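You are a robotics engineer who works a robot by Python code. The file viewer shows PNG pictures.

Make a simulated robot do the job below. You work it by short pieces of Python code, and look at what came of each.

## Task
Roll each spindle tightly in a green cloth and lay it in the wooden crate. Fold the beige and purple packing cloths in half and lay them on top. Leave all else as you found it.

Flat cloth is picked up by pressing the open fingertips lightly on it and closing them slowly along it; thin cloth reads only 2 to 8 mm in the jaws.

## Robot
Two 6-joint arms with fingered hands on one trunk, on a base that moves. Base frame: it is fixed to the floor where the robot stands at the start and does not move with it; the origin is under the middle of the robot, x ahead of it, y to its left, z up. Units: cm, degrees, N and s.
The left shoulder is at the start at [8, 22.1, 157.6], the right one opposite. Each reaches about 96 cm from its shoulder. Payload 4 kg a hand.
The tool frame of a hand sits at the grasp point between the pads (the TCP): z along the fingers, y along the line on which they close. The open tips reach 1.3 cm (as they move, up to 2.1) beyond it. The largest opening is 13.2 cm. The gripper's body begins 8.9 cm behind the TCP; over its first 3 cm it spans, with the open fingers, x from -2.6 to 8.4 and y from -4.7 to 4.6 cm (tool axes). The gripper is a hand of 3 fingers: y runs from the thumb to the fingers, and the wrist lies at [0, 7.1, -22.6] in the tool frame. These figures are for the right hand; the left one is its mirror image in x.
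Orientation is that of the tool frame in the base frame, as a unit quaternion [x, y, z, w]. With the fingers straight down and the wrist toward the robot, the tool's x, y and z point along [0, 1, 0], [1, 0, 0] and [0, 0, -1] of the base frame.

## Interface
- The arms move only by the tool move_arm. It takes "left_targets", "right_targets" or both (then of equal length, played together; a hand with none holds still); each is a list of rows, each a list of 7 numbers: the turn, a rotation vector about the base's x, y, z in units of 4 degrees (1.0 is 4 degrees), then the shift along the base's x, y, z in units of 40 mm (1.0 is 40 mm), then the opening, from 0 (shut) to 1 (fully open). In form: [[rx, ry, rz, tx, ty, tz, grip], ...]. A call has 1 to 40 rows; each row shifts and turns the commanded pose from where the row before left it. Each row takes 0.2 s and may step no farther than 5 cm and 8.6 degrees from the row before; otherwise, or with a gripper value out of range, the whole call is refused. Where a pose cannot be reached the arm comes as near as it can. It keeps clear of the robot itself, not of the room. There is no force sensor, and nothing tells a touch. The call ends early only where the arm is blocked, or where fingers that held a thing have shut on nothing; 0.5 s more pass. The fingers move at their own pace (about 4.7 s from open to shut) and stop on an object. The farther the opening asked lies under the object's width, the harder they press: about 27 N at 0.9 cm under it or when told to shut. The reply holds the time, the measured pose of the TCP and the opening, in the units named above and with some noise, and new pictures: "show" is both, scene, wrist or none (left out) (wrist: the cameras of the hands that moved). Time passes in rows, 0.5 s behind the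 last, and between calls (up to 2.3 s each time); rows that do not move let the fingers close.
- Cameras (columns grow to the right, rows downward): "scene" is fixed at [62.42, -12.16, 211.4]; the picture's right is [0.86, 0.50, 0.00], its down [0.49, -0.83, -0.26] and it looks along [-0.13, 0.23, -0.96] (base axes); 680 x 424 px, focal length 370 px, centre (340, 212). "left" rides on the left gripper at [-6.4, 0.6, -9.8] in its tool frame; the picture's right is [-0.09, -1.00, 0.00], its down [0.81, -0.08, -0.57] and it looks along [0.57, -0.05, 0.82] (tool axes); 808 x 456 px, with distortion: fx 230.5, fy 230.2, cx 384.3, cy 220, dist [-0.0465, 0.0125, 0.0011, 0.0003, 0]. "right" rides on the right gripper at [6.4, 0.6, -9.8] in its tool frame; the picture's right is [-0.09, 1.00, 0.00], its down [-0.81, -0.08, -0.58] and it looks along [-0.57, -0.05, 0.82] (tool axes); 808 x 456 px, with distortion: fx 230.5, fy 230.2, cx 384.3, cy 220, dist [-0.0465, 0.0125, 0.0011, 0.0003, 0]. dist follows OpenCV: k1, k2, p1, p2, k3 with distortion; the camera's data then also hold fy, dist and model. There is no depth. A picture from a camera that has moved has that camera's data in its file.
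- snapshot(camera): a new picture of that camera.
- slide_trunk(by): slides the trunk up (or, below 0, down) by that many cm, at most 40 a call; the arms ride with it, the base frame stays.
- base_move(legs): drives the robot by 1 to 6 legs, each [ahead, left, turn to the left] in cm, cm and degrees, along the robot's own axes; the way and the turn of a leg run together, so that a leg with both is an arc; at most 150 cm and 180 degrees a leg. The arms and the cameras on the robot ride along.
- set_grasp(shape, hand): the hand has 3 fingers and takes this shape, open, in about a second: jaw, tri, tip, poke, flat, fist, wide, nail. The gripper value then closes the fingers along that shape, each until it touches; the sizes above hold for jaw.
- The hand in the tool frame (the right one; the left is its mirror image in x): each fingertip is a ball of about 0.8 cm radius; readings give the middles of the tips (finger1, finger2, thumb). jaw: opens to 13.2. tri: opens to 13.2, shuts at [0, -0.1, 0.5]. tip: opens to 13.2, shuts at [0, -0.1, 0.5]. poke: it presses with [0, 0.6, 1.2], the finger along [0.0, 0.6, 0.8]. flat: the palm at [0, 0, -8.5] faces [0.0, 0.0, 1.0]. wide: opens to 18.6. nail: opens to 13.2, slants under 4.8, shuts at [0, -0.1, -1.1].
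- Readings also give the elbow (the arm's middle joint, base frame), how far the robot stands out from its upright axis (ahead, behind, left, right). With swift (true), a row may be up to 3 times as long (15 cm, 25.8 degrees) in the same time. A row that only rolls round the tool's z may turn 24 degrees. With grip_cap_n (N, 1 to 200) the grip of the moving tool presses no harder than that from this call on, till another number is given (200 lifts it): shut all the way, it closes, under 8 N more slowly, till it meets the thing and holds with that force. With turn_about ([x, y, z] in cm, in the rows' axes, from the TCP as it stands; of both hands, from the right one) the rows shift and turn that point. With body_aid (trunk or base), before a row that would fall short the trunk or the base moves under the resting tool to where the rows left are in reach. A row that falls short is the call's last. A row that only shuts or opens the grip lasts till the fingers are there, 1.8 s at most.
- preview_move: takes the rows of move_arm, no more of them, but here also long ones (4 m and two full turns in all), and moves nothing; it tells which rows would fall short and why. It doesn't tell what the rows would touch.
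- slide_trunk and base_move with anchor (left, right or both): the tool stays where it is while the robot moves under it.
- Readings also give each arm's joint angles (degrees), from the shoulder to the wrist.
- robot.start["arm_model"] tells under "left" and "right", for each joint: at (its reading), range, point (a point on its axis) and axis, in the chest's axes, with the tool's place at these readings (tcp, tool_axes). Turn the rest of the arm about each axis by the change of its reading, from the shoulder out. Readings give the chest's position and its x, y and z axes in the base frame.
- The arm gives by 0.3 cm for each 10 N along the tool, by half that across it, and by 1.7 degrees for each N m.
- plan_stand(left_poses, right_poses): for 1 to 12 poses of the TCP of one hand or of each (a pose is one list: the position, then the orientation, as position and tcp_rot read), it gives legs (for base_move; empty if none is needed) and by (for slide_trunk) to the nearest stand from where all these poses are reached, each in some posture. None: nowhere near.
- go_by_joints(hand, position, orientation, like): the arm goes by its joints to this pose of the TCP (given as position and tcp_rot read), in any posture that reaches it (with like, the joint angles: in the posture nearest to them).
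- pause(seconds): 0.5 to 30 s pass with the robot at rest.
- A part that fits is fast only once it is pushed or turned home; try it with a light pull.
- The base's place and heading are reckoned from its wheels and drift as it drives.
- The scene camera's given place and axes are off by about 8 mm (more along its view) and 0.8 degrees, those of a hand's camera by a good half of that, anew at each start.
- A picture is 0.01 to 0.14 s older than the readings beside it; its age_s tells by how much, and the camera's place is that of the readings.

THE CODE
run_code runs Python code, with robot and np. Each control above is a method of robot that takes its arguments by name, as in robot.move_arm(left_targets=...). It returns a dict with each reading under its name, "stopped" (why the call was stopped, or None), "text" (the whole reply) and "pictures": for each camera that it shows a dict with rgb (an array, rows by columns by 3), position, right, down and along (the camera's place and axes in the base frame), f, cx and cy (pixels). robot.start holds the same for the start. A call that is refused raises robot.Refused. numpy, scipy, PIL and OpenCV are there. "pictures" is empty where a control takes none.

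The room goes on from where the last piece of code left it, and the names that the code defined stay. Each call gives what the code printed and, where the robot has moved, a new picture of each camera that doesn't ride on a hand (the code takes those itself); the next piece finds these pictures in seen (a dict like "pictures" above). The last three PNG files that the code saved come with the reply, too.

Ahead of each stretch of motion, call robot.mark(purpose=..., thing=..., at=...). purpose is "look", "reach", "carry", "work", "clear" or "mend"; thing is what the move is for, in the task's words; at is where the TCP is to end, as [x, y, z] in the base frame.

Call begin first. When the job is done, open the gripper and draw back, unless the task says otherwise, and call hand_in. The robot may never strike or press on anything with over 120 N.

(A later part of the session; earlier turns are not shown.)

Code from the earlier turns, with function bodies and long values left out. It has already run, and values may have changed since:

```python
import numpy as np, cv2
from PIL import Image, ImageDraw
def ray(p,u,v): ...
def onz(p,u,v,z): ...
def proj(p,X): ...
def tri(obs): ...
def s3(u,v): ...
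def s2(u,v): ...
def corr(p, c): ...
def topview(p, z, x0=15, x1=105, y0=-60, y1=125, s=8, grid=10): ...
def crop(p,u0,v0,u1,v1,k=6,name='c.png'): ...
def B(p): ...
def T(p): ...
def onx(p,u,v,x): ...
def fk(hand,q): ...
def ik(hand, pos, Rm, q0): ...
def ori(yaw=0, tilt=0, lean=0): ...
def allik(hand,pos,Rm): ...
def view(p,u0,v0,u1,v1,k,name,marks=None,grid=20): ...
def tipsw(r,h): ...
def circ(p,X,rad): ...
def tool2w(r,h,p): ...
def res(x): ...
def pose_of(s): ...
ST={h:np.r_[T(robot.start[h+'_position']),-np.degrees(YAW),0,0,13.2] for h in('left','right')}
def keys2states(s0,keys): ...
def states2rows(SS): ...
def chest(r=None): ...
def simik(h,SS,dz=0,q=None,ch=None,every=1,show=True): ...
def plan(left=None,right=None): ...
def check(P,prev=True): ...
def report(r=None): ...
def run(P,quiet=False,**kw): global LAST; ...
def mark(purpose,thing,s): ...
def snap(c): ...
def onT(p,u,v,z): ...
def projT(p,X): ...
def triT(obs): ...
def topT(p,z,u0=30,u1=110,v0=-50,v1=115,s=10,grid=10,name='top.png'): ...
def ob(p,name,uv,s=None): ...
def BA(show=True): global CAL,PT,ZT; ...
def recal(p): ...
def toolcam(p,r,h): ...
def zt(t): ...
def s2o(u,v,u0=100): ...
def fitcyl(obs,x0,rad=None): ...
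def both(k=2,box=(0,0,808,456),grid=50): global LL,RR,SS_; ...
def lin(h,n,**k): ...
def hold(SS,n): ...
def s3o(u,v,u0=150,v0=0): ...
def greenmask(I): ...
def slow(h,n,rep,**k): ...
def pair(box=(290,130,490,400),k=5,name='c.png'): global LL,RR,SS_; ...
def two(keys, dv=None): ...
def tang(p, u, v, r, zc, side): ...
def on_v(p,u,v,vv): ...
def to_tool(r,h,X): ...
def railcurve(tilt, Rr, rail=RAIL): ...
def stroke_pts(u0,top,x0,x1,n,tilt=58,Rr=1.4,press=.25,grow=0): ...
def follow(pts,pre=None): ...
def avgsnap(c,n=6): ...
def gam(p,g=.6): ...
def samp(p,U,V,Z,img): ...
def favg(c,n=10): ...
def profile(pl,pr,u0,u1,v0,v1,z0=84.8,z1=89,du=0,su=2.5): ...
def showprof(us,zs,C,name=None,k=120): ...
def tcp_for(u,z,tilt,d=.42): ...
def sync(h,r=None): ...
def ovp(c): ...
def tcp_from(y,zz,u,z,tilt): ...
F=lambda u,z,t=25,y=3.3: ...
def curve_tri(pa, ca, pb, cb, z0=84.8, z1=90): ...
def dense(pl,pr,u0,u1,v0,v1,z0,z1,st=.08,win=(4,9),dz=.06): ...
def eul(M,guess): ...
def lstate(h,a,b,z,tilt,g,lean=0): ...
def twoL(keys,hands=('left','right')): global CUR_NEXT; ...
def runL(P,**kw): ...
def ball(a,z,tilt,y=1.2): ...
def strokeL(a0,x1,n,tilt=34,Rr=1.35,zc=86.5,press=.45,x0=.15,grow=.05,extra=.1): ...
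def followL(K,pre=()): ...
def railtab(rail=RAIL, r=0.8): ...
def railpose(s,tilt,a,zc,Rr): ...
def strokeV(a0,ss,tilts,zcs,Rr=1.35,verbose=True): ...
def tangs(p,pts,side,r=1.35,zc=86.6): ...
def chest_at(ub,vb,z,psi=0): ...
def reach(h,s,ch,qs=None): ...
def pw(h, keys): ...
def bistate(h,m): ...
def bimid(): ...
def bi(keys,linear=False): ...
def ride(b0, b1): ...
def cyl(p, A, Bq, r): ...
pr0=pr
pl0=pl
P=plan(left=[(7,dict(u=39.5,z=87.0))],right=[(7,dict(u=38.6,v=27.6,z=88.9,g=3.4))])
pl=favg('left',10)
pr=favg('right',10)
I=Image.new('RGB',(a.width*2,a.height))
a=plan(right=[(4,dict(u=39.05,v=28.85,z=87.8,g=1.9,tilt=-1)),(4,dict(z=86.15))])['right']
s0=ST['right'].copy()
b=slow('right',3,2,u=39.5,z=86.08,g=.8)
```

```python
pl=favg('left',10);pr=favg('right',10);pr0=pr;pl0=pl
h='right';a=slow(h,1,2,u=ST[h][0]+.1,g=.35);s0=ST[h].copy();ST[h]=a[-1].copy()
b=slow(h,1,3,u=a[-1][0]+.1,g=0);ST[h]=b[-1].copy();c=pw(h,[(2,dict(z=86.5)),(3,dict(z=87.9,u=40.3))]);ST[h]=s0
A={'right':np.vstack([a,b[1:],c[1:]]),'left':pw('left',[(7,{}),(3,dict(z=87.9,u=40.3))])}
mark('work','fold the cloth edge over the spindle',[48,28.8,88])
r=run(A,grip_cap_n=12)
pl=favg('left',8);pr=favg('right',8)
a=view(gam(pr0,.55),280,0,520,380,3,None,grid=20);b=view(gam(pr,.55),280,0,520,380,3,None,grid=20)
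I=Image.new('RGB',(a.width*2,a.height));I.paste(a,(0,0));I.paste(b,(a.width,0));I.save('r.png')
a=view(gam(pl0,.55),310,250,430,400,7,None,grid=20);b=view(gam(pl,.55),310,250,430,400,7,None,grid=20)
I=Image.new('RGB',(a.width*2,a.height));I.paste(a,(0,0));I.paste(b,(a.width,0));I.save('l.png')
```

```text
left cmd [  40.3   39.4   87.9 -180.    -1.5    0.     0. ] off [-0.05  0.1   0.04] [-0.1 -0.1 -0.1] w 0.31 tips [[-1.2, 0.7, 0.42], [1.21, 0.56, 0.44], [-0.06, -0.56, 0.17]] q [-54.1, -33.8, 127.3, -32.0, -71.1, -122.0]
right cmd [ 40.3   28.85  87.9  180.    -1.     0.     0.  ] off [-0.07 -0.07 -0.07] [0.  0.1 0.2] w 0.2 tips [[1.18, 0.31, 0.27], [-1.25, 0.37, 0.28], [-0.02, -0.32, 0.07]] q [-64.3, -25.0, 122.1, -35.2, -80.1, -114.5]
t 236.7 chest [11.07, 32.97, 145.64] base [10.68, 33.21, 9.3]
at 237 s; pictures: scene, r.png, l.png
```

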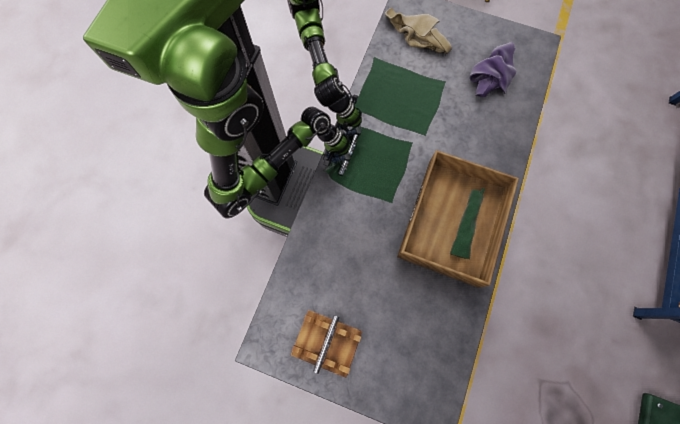

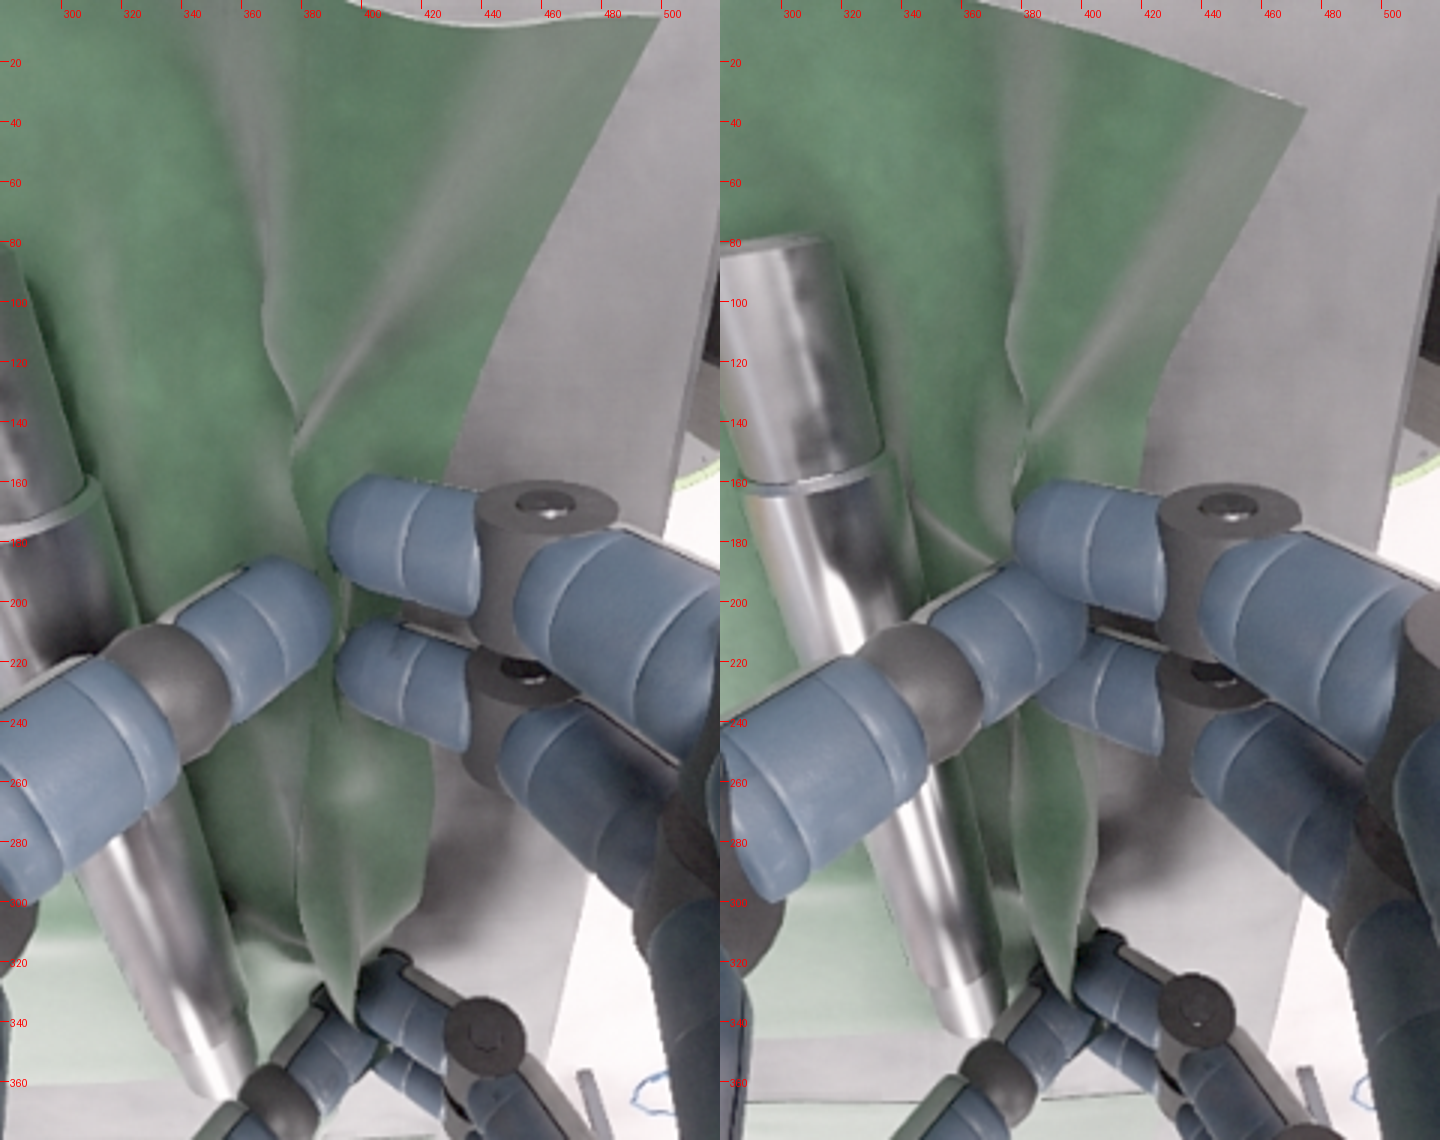

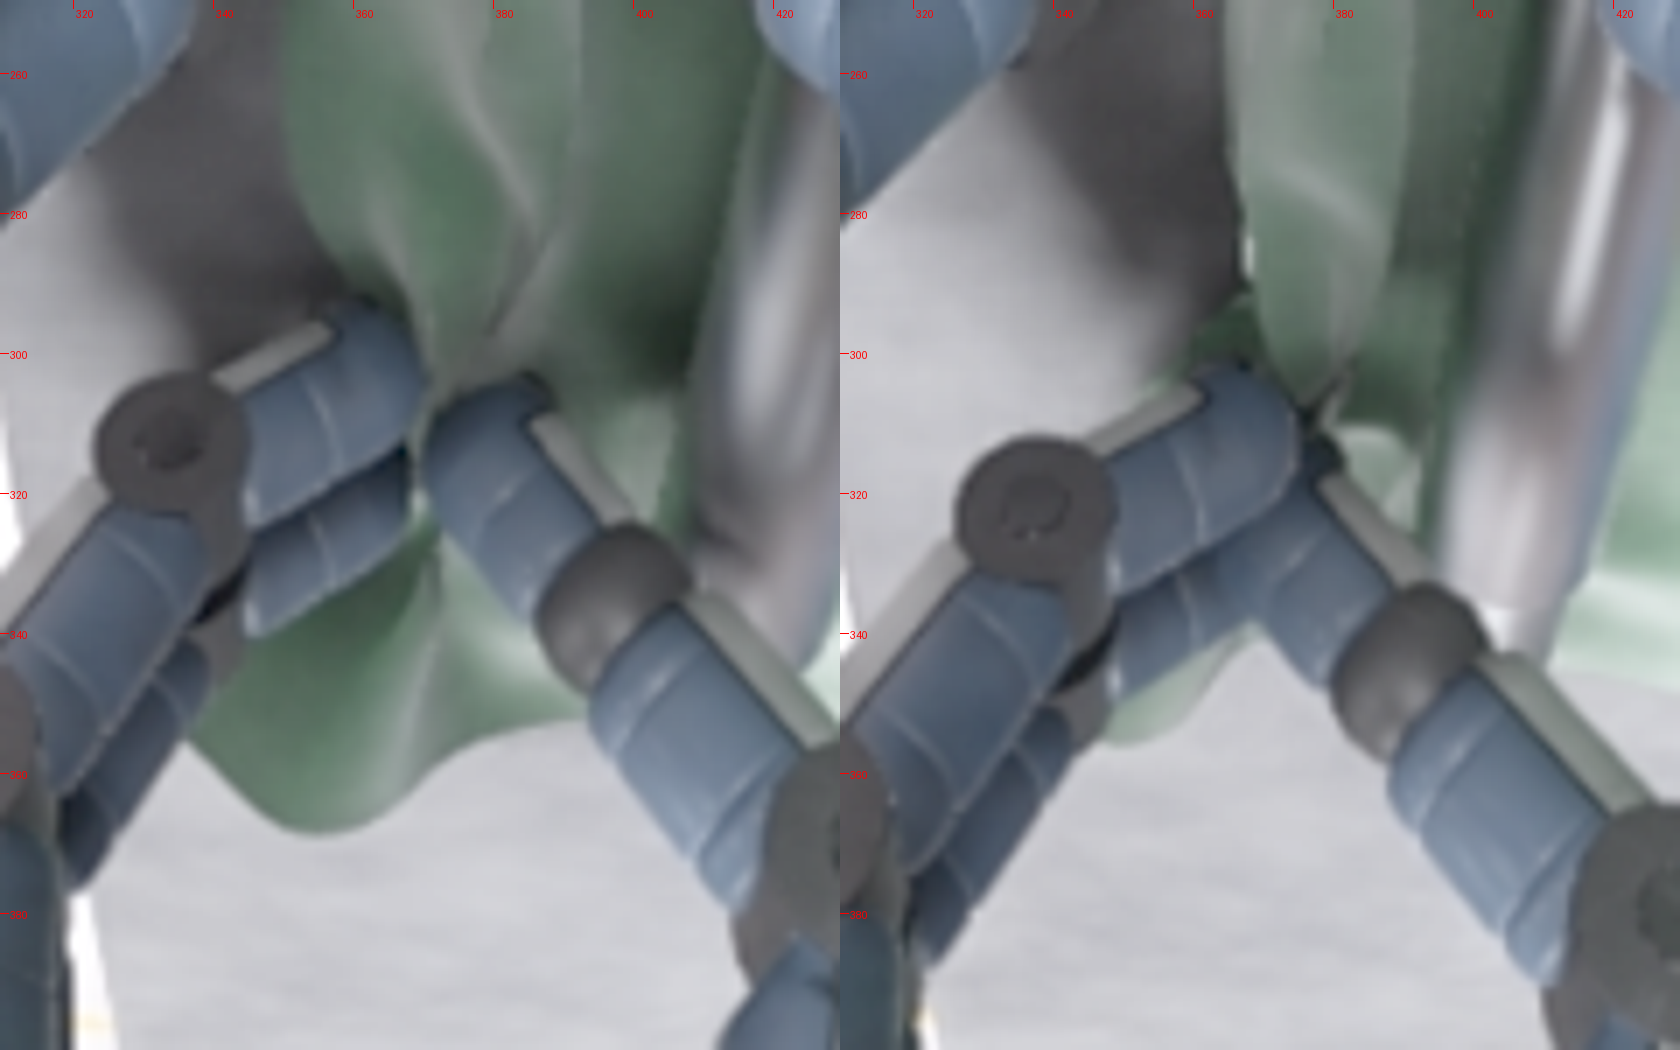

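```python
pr0=pr;pl0=pl
P=plan(left=[(3,dict(u=41.3,z=88.9))],right=[(3,dict(u=41.3,z=88.95))])
r=run(P)
pl=favg('left',8);pr=favg('right',8)
def cmp2(p0,p1,box,k,name,g=.55):
    a=view(gam(p0,g),*box,k,None,grid=20);b=view(gam(p1,g),*box,k,None,grid=20)
    I=Image.new('RGB',(a.width*2,a.height));I.paste(a,(0,0));I.paste(b,(a.width,0));I.save(name)
cmp2(pr0,pr,(280,0,520,380),3,'r.png');cmp2(pl0,pl,(310,250,430,400),7,'l.png')
```

```text
left cmd [  41.3   39.4   88.9 -180.    -1.5    0.     0. ] off [0.01 0.02 0.01] [-0.1 -0.1 -0.1] w 0.31 tips [[-1.2, 0.7, 0.42], [1.21, 0.56, 0.44], [-0.06, -0.56, 0.17]] q [-51.4, -32.6, 128.3, -30.6, -71.7, -125.6]
right cmd [ 41.3   28.85  88.95 180.    -1.     0.     0.  ] off [-0.03 -0.06  0.01] [0.  0.1 0.2] w 0.2 tips [[1.18, 0.31, 0.27], [-1.25, 0.37, 0.28], [-0.02, -0.32, 0.07]] q [-62.0, -24.1, 123.4, -34.4, -80.5, -117.8]
t 237.8 chest [11.07, 32.97, 145.64] base [10.68, 33.2, 9.3]
at 238 s; pictures: scene, r.png, l.png
```

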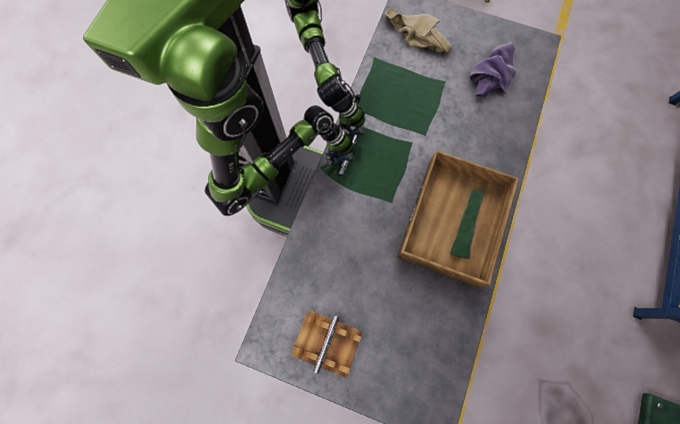

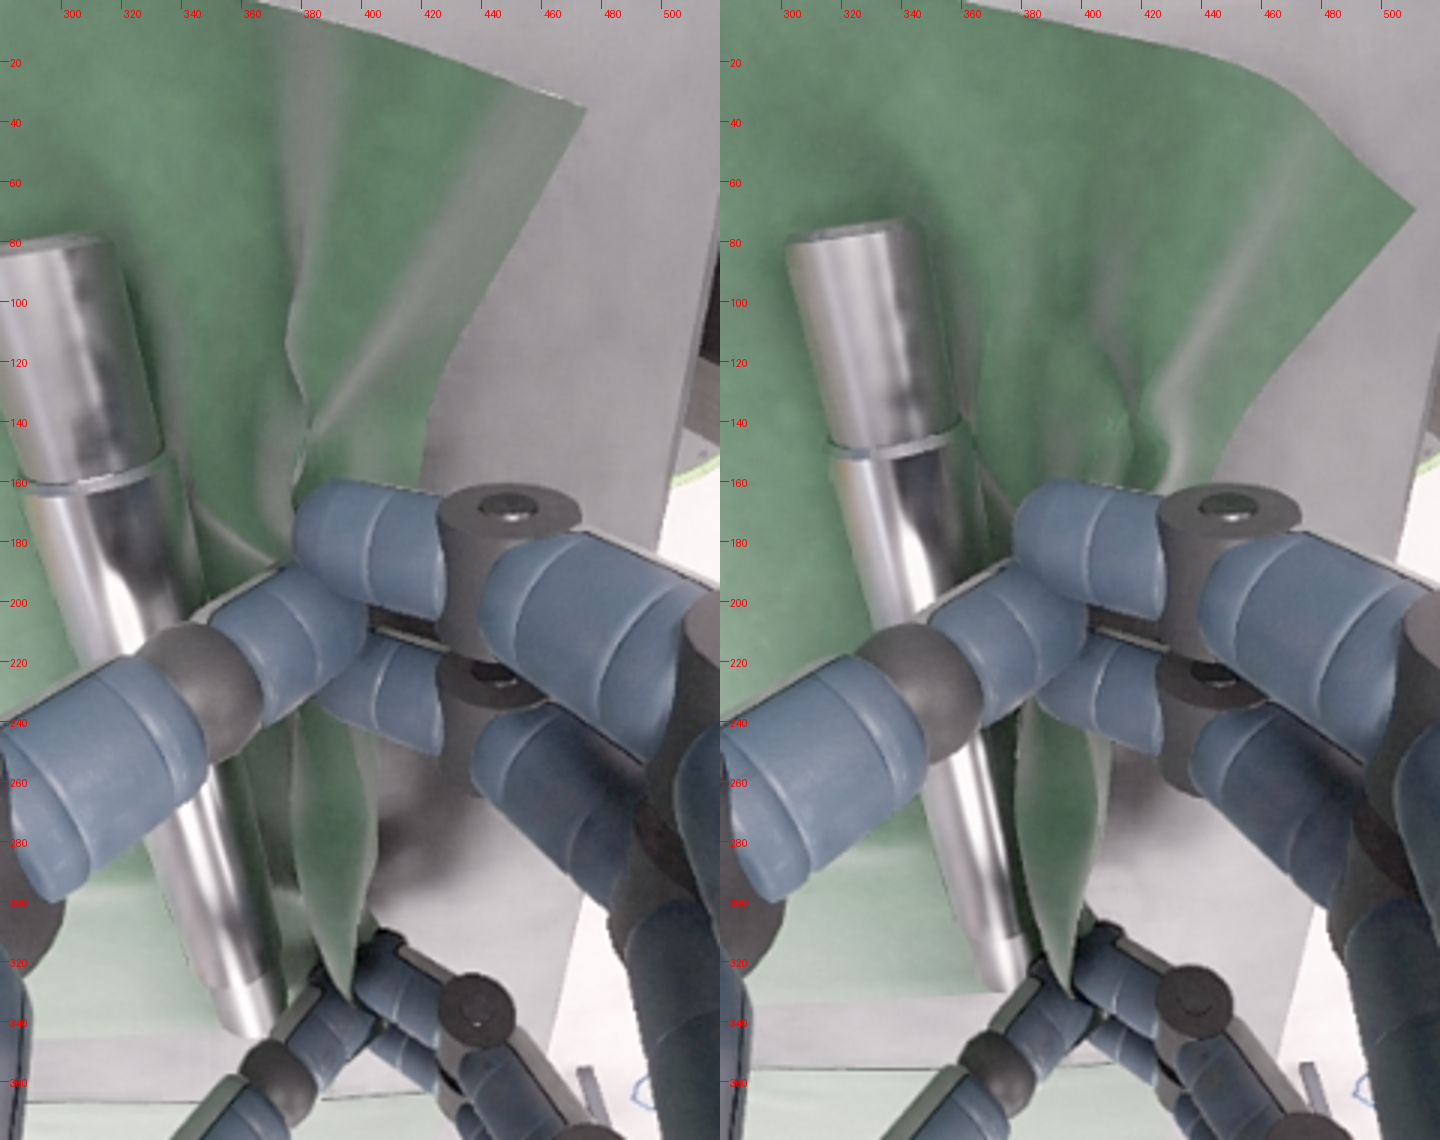

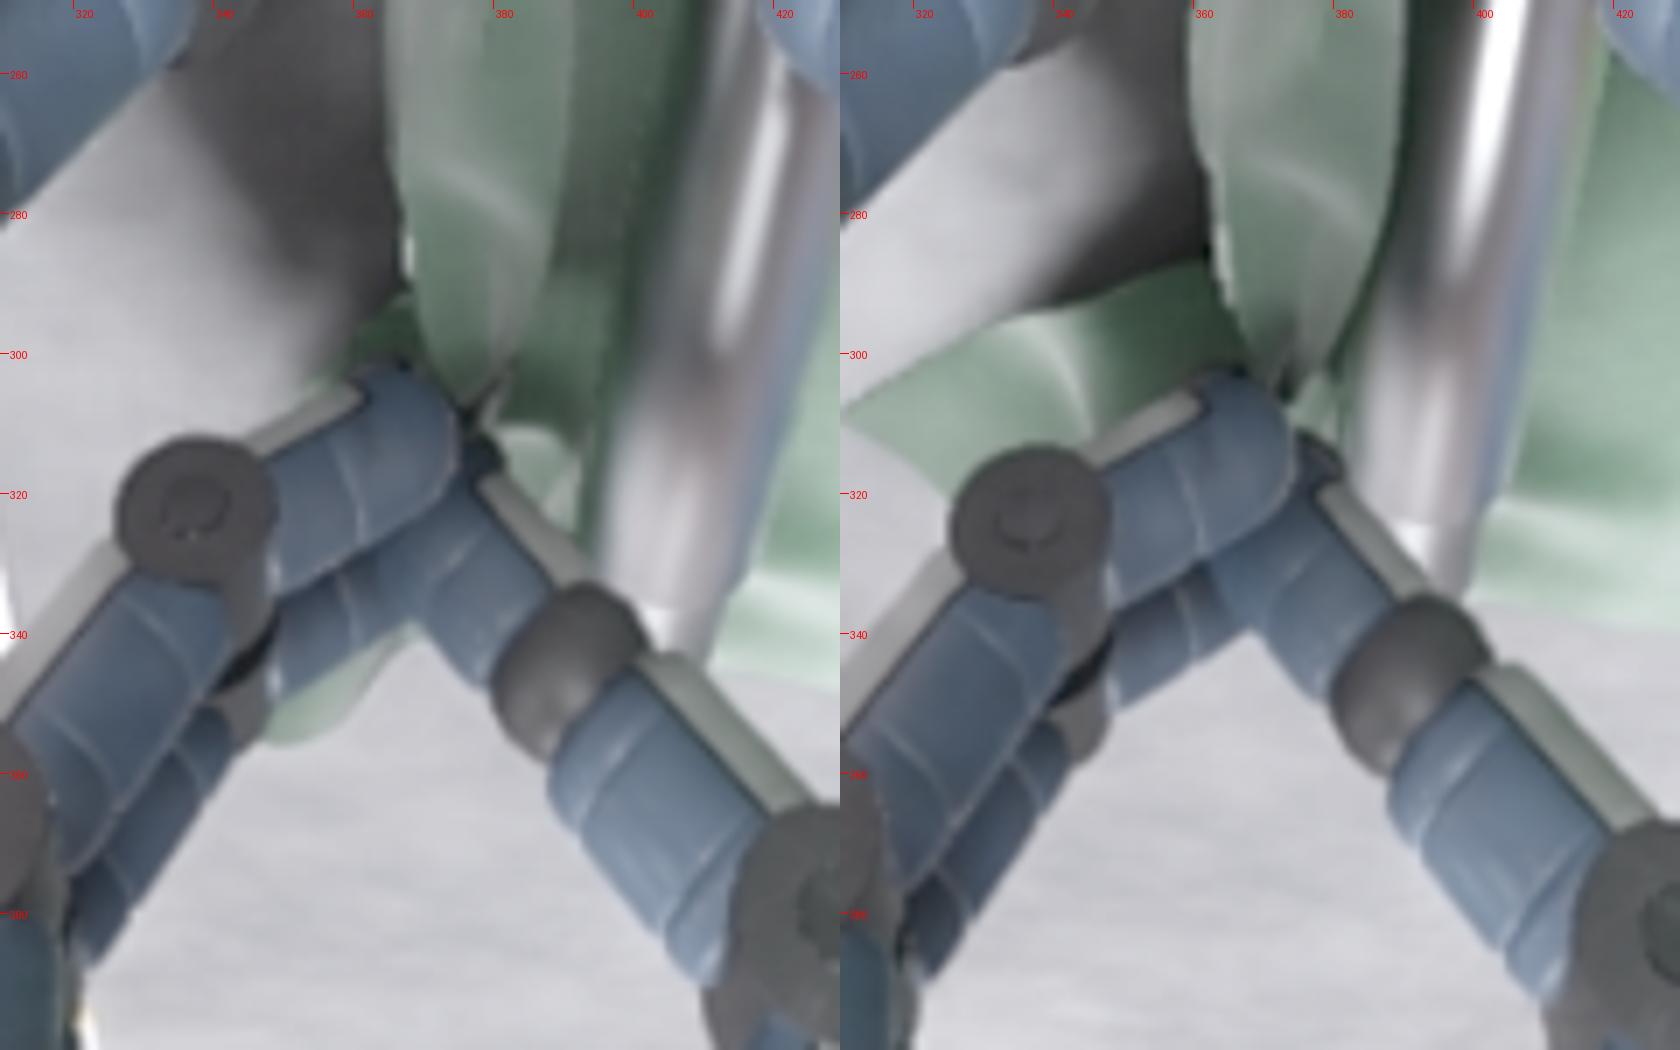

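```python
P=plan(left=[(8,dict(u=39.2,z=87.0))],right=[(8,dict(u=38.6,v=24.8,z=88.2,g=3.6,tilt=-1.5))])
mark('mend','the near edge of the second green cloth',[38.6,24.8,86.2])
r=run(P)
pl=favg('left',10);pr=favg('right',10)
view(gam(pr,.55),260,0,540,380,3,'r.png',grid=20)
a=topT(gam(pl,.55),85.2,33,47,18,35,55,1,None);b=topT(gam(pr,.55),85.2,33,47,18,35,55,1,None)
I=Image.new('RGB',(a.width*2,a.height));I.paste(a,(0,0));I.paste(b,(a.width,0));I.save('c.png')
```

```text
left cmd [  39.2   39.4   87.  -180.    -1.5    0.     0. ] off [ 0.02  0.03 -0.02] [-0.1 -0.1 -0.1] w 0.31 tips [[-1.2, 0.7, 0.42], [1.21, 0.56, 0.44], [-0.06, -0.56, 0.17]] q [-57.2, -34.5, 126.1, -33.4, -71.1, -118.1]
right cmd [ 38.6  24.8  88.2 180.   -1.5   0.    3.6] off [-0.08 -0.06  0.02] [-0.2 -0.   0.2] w 3.59 tips [[1.25, 2.62, 0.51], [-1.17, 2.59, 0.45], [-0.01, -2.72, 0.44]] q [-63.3, -31.9, 126.8, -34.8, -78.1, -114.3]
t 239.7 chest [11.07, 32.95, 145.64] base [10.68, 33.2, 9.3]
at 240 s; pictures: scene, r.png, c.png
```

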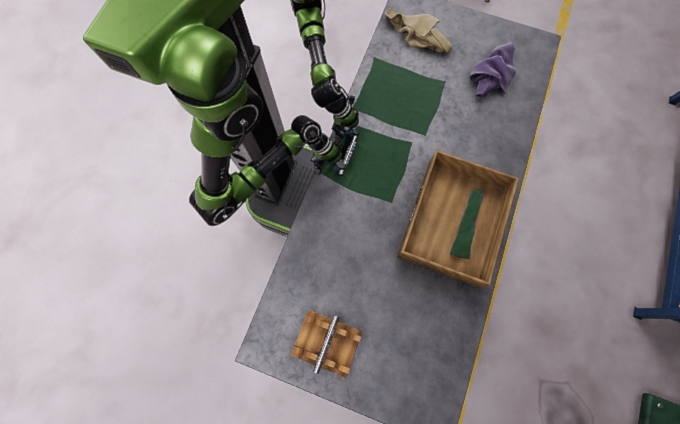

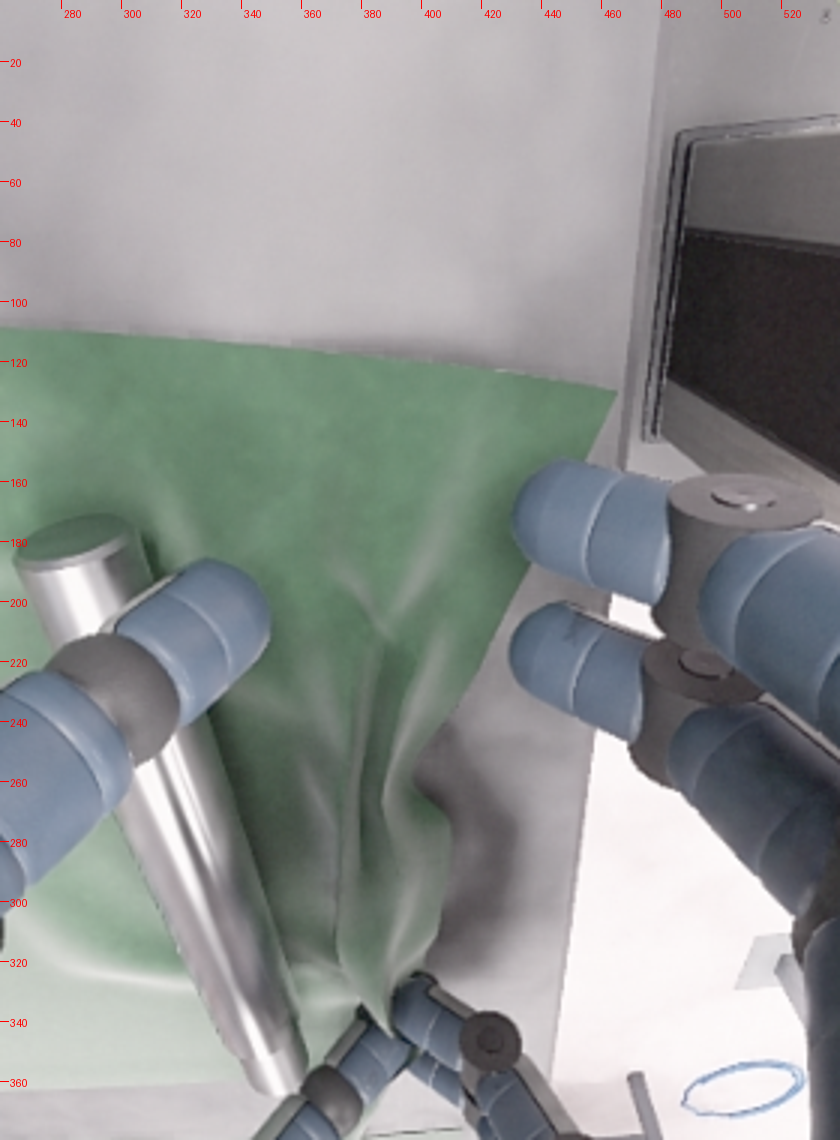

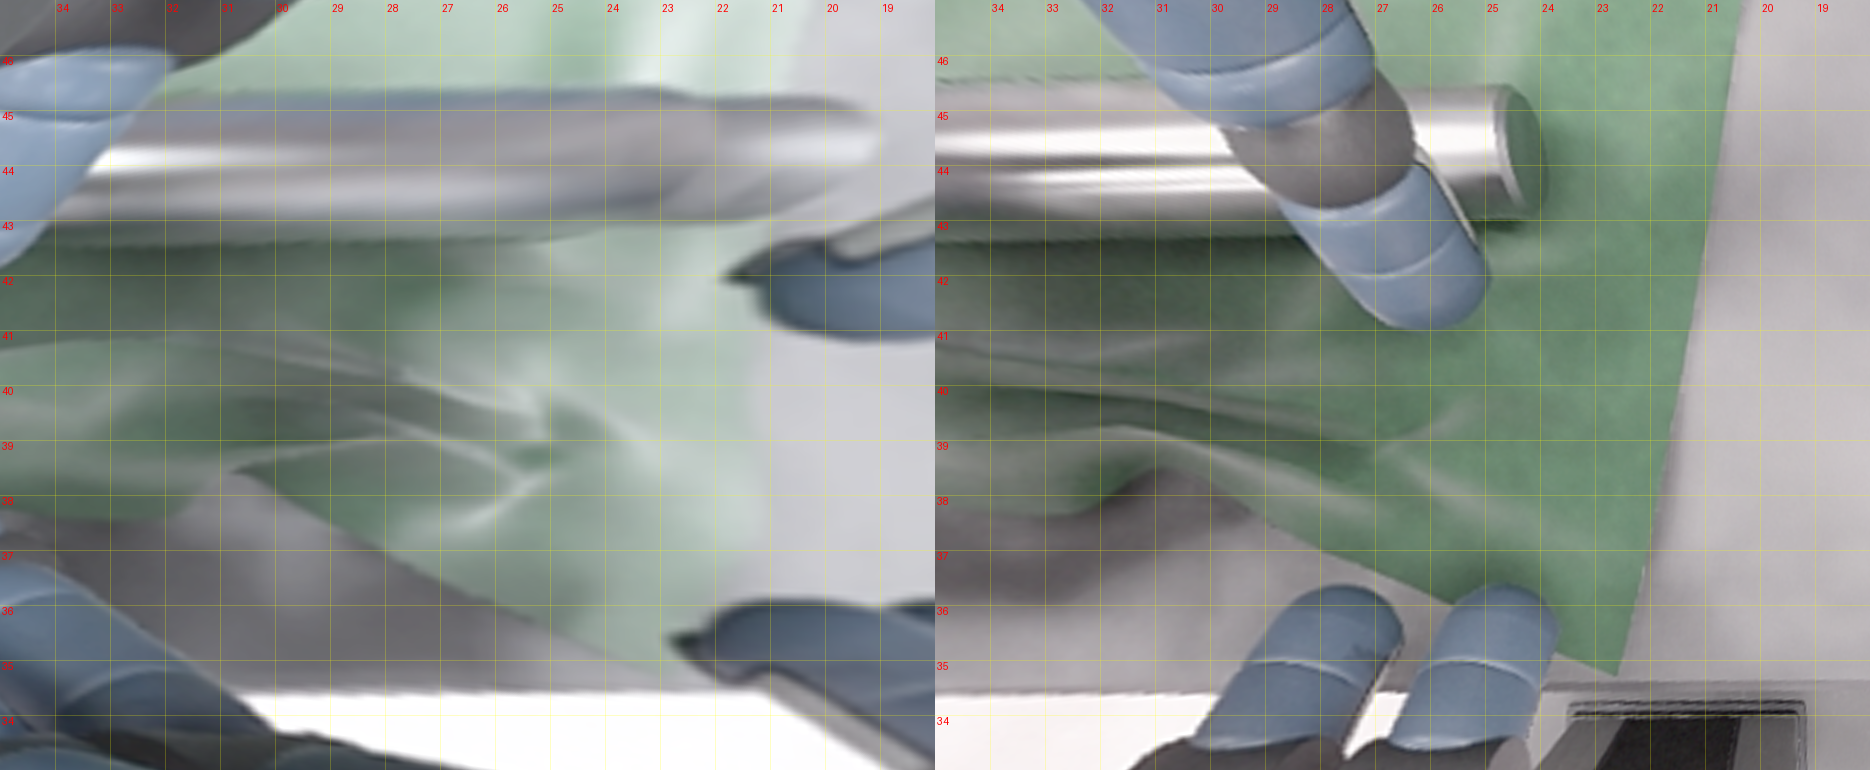

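```python
a=plan(right=[(5,dict(u=38.75,v=24.5,z=86.15,g=3.4,yaw=172))])['right']
s0=ST['right'].copy();ST['right']=a[-1].copy()
b=slow('right',6,2,u=38.75+1.1,v=24.35,z=86.08,g=1.2);ST['right']=s0
r=run({'right':np.vstack([a,a[-1:],b[1:]])})
pl=favg('left',8);pr=favg('right',8)
view(gam(pr,.55),280,60,520,380,4,'r.png',grid=20);view(gam(pl,.55),310,250,430,400,7,'l.png',grid=20)
```

```text
left cmd [  39.2   39.4   87.  -180.    -1.5    0.     0. ] off [-0.01  0.04  0.  ] [-0.1 -0.1 -0.1] w 0.31 tips [[-1.2, 0.7, 0.42], [1.21, 0.56, 0.44], [-0.06, -0.56, 0.17]] q [-57.2, -34.6, 126.1, -33.4, -71.1, -118.1]
right cmd [ 39.85  24.35  86.08 172.    -1.5    0.     1.2 ] off [-0.08 -0.02  0.14] [ 0.3 -0.1  0.3] w 1.01 tips [[1.16, 0.69, 0.34], [-1.3, 0.92, 0.31], [0.04, -0.71, 0.04]] q [-60.2, -30.2, 122.6, -36.2, -78.6, -108.6]
t 245.4 chest [11.03, 32.96, 145.64] base [10.68, 33.21, 9.3]
at 246 s; pictures: scene, r.png, l.png
```

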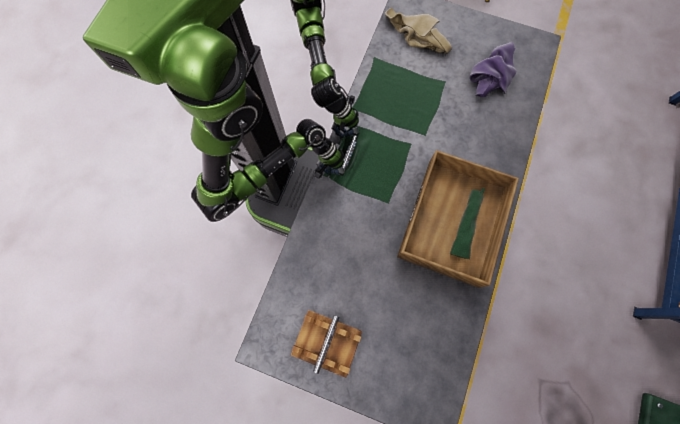

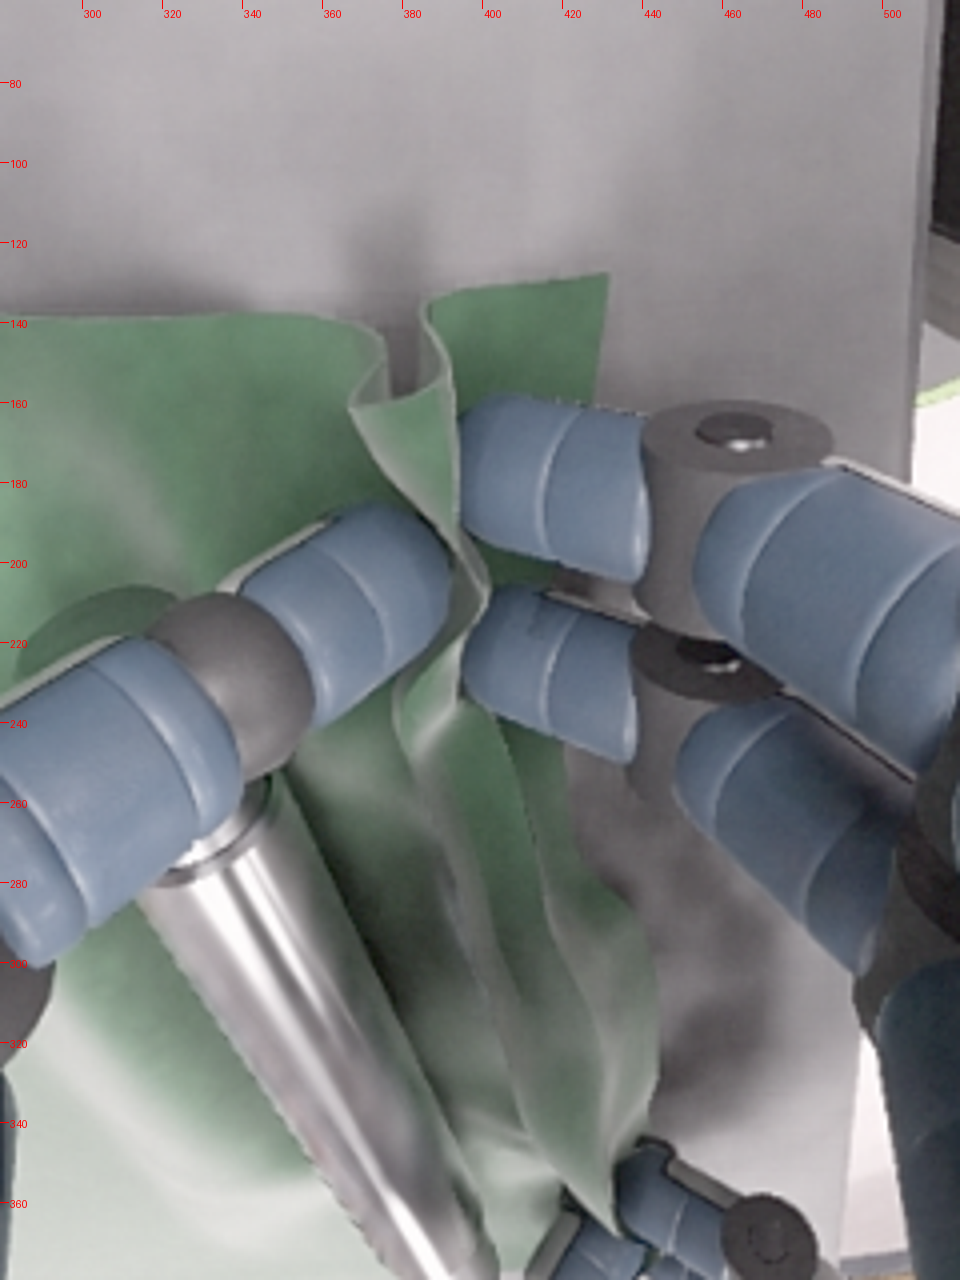

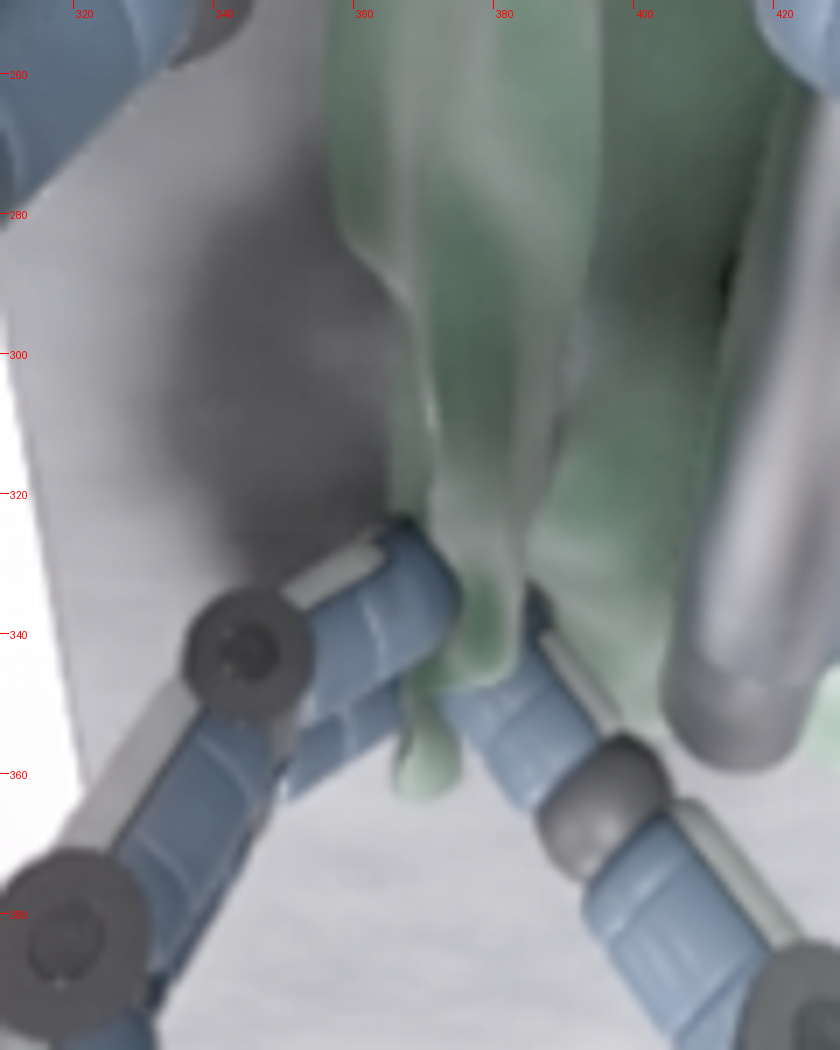

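```python
h='right';a=slow(h,1,2,u=ST[h][0]+.1,g=.5);s0=ST[h].copy();ST[h]=a[-1].copy()
b=slow(h,1,2,u=a[-1][0]+.1,g=0);ST[h]=b[-1].copy();c=pw(h,[(2,dict(z=86.7)),(4,dict(z=88.9,u=41.3,v=24.2,yaw=178))]);ST[h]=s0
A={'right':np.vstack([a,b[1:],c[1:]]),'left':pw('left',[(4,{}),(2,dict(u=39.9)),(4,dict(z=88.9,u=41.3))])}
mark('work','fold the cloth edge over the spindle',[48,24.2,88])
r=run(A,grip_cap_n=12)
both(2)
ps=favg('scene',8);topT(gam(ps,.7),85.15,32,72,14,54,25,2,'top.png')
```

```text
left cmd [  41.3   39.4   88.9 -180.    -1.5    0.     0. ] off [ 0.02  0.02 -0.01] [-0.1 -0.1 -0.1] w 0.31 tips [[-1.2, 0.7, 0.42], [1.21, 0.56, 0.44], [-0.06, -0.56, 0.17]] q [-51.4, -32.6, 128.3, -30.6, -71.6, -125.6]
right cmd [ 41.3  24.2  88.9 178.   -1.5   0.    0. ] off [-0.07 -0.05 -0.07] [-0.   0.1  0. ] w 0.66 tips [[1.15, 0.72, 0.34], [-1.22, 0.67, 0.32], [0.03, -0.55, 0.01]] q [-55.3, -30.1, 126.9, -32.7, -76.3, -120.3]
t 248.4 chest [11.07, 32.95, 145.64] base [10.68, 33.21, 9.3]
at 248 s; pictures: scene, r.png, l.png, top.png
```

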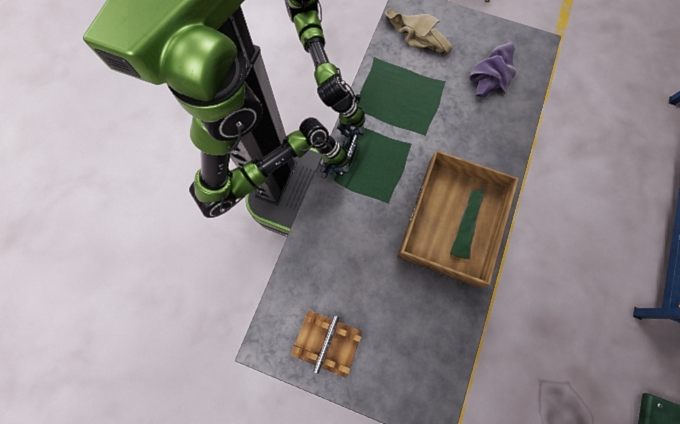

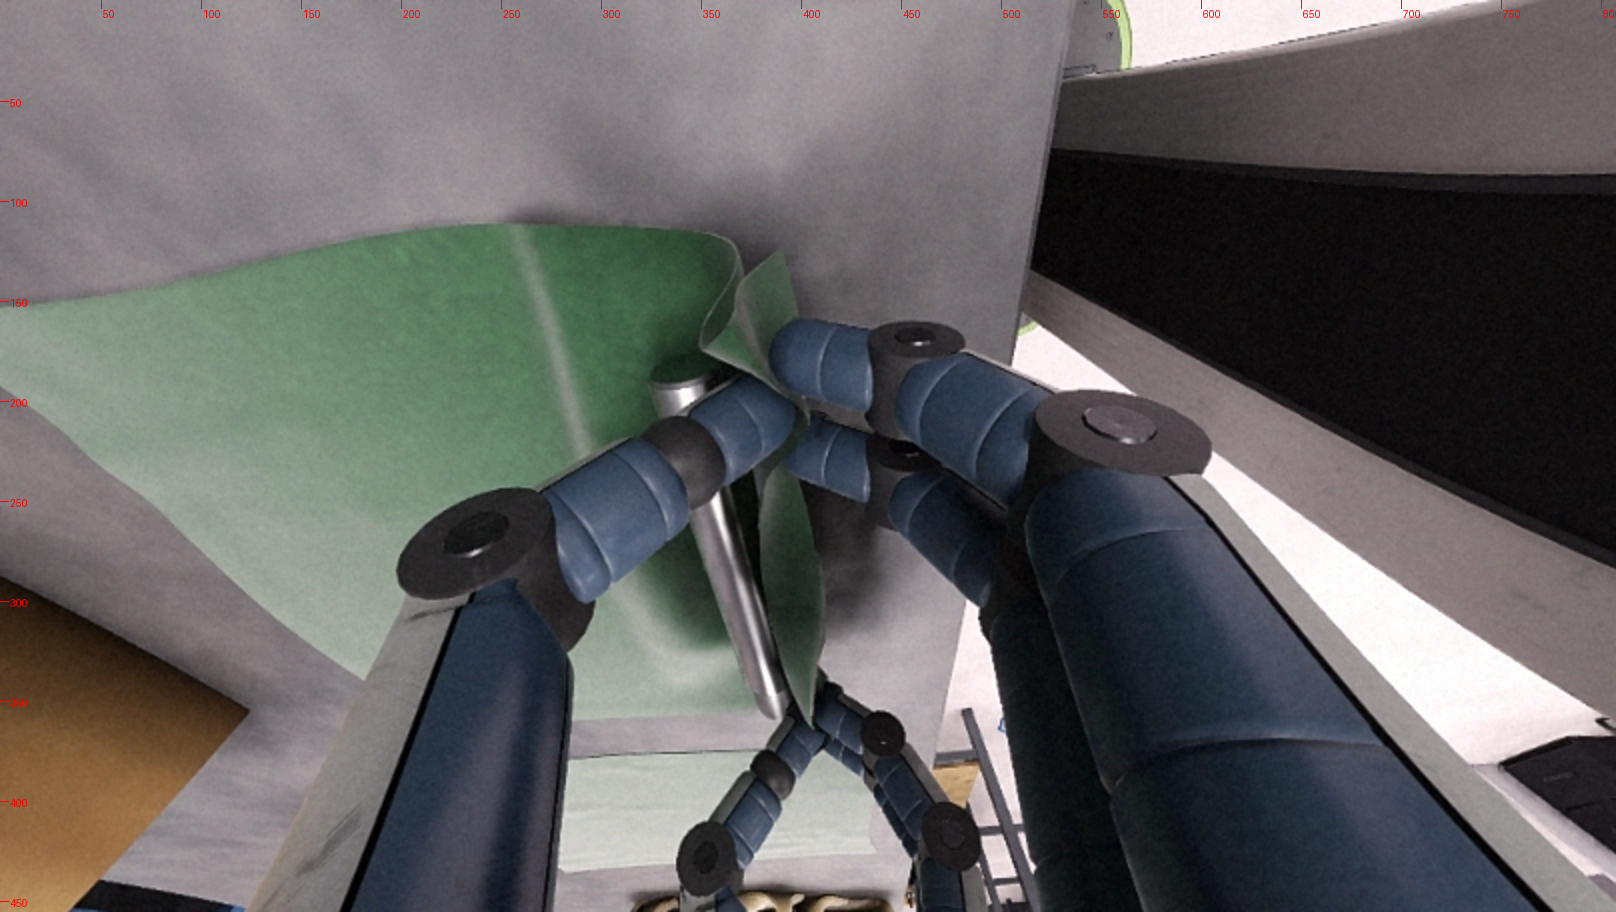

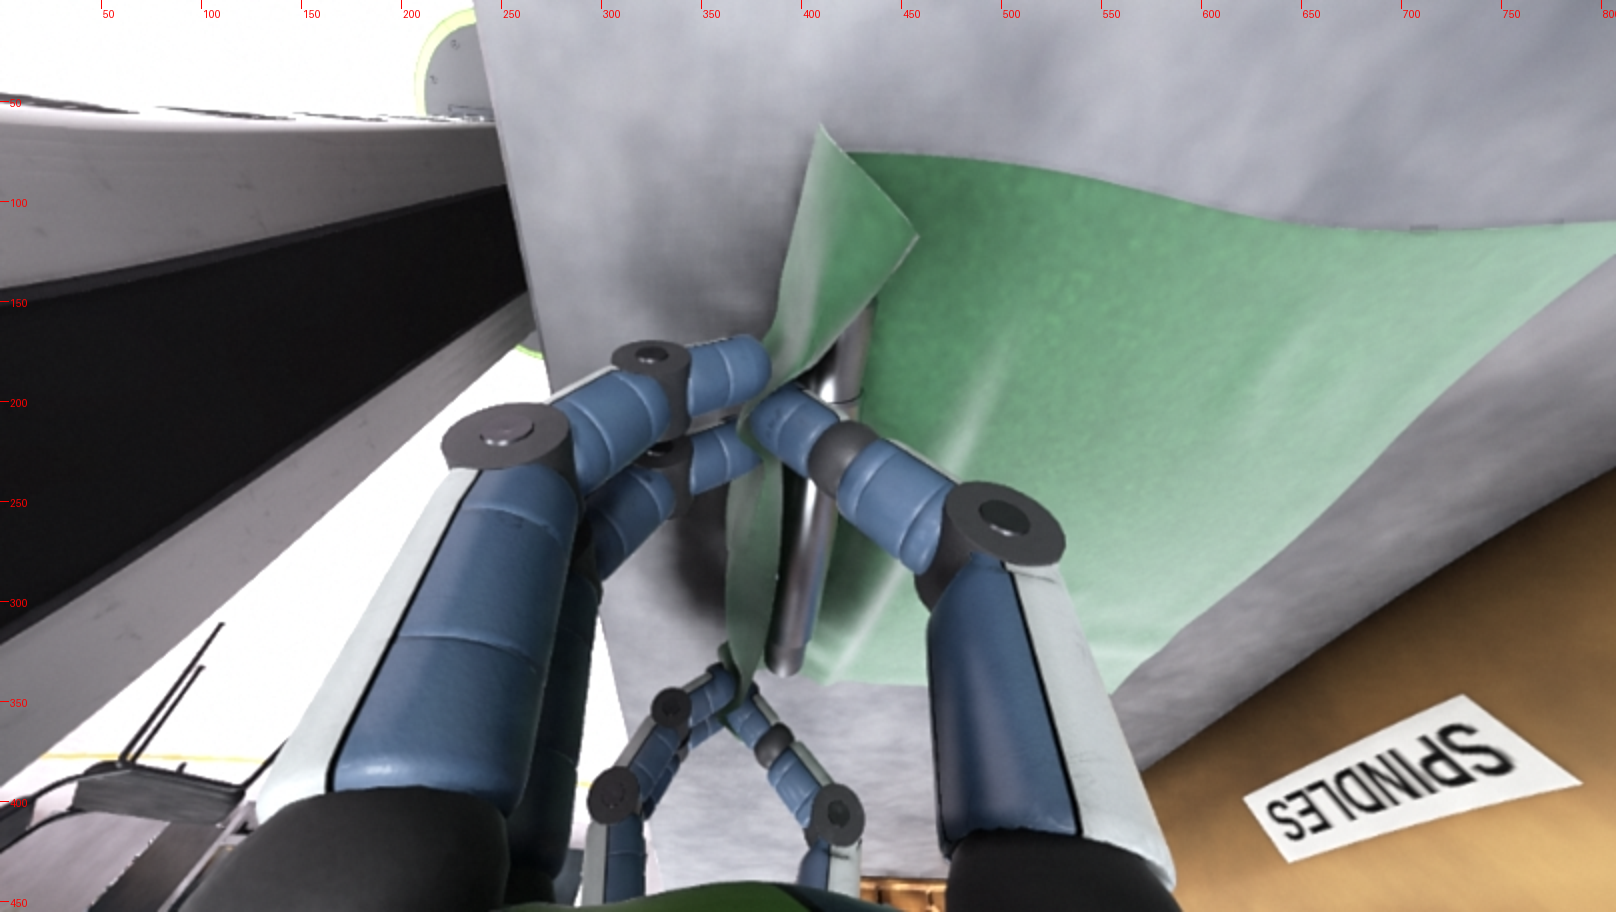

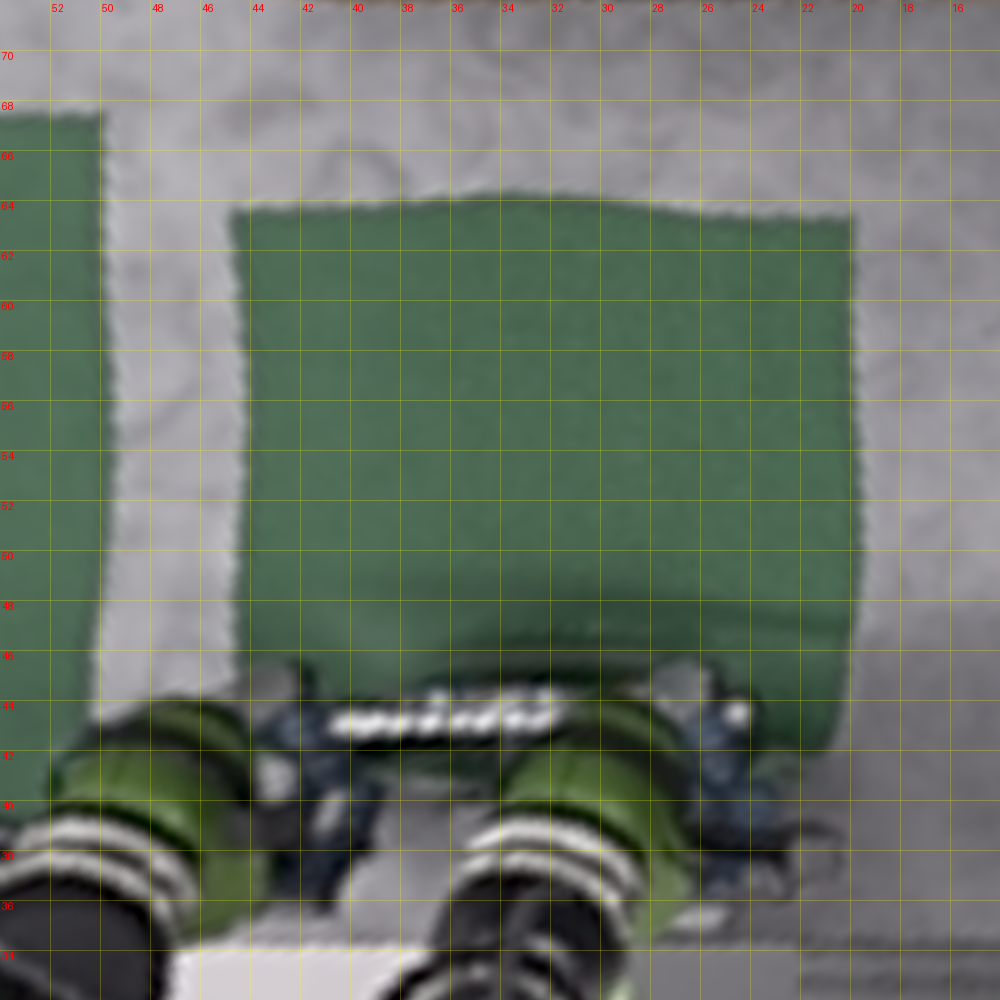

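```python
tangs(LL,[(878,310),(858,400)],1,1.0,86.35);tangs(LL,[(837,520),(808,640)],1,1.2,86.35);tangs(RR,[(650,385)],1,1.0,86.35);tangs(RR,[(688,530),(748,680)],1,1.2,86.35)
S=43.4
keys=lambda d:[(4,dict(u=S+.25,z=89.3)),(5,dict(u=S+3+d*.5,z=89.15,tilt=-7)),(5,dict(u=S+4.65+d,z=88.1,tilt=-14))]
kr=keys(.15);kr[0][1]['yaw']=180
P=plan(left=keys(0),right=kr)
check(P,False)
r=run(P)
both(2)
```

```text
[(43.27, 41.5), (43.29, 38.8)]
[(43.34, 33.9), (43.39, 26.2)]
[(43.7, 24.2)]
[(43.69, 29.4), (43.2, 39.0)]
left 14 rows, max turn 1.8, max shift 0.8
left ik err max 0.00 at 2 min [ -51.  -32.  118.  -30.  -79. -150.] max [ -31.  -17.  128.  -13.  -71. -126.] step [2. 2. 1. 2. 1. 2.] end [ -31.  -17.  118.  -13.  -79. -150.]
right 14 rows, max turn 1.8, max shift 0.8
right ik err max 0.00 at 5 min [ -54.  -30.  117.  -32.  -80. -146.] max [ -33.  -16.  127.  -14.  -73. -121.] step [2. 2. 1. 2. 1. 3.] end [ -33.  -16.  117.  -14.  -80. -146.]
left cmd [  48.05   39.4    88.1  -180.    -14.      0.      0.  ] off [ 0.05 -0.    0.02] [ 0.1 -0.3 -0.2] w 0.31 tips [[-1.2, 0.7, 0.42], [1.21, 0.56, 0.44], [-0.06, -0.56, 0.17]] q [-31.3, -17.8, 119.1, -13.3, -78.5, -149.4]
right cmd [ 48.2  24.2  88.1 180.  -14.    0.    0. ] off [-0.05 -0.1  -0.07] [-0.2 -0.1  0.1] w 0.66 tips [[1.15, 0.72, 0.34], [-1.22, 0.67, 0.32], [0.03, -0.55, 0.01]] q [-33.9, -16.6, 118.0, -14.8, -79.7, -146.0]
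t 251.6 chest [11.14, 32.95, 145.64] base [10.68, 33.21, 9.3]
at 252 s; pictures: scene, r.png, l.png
```

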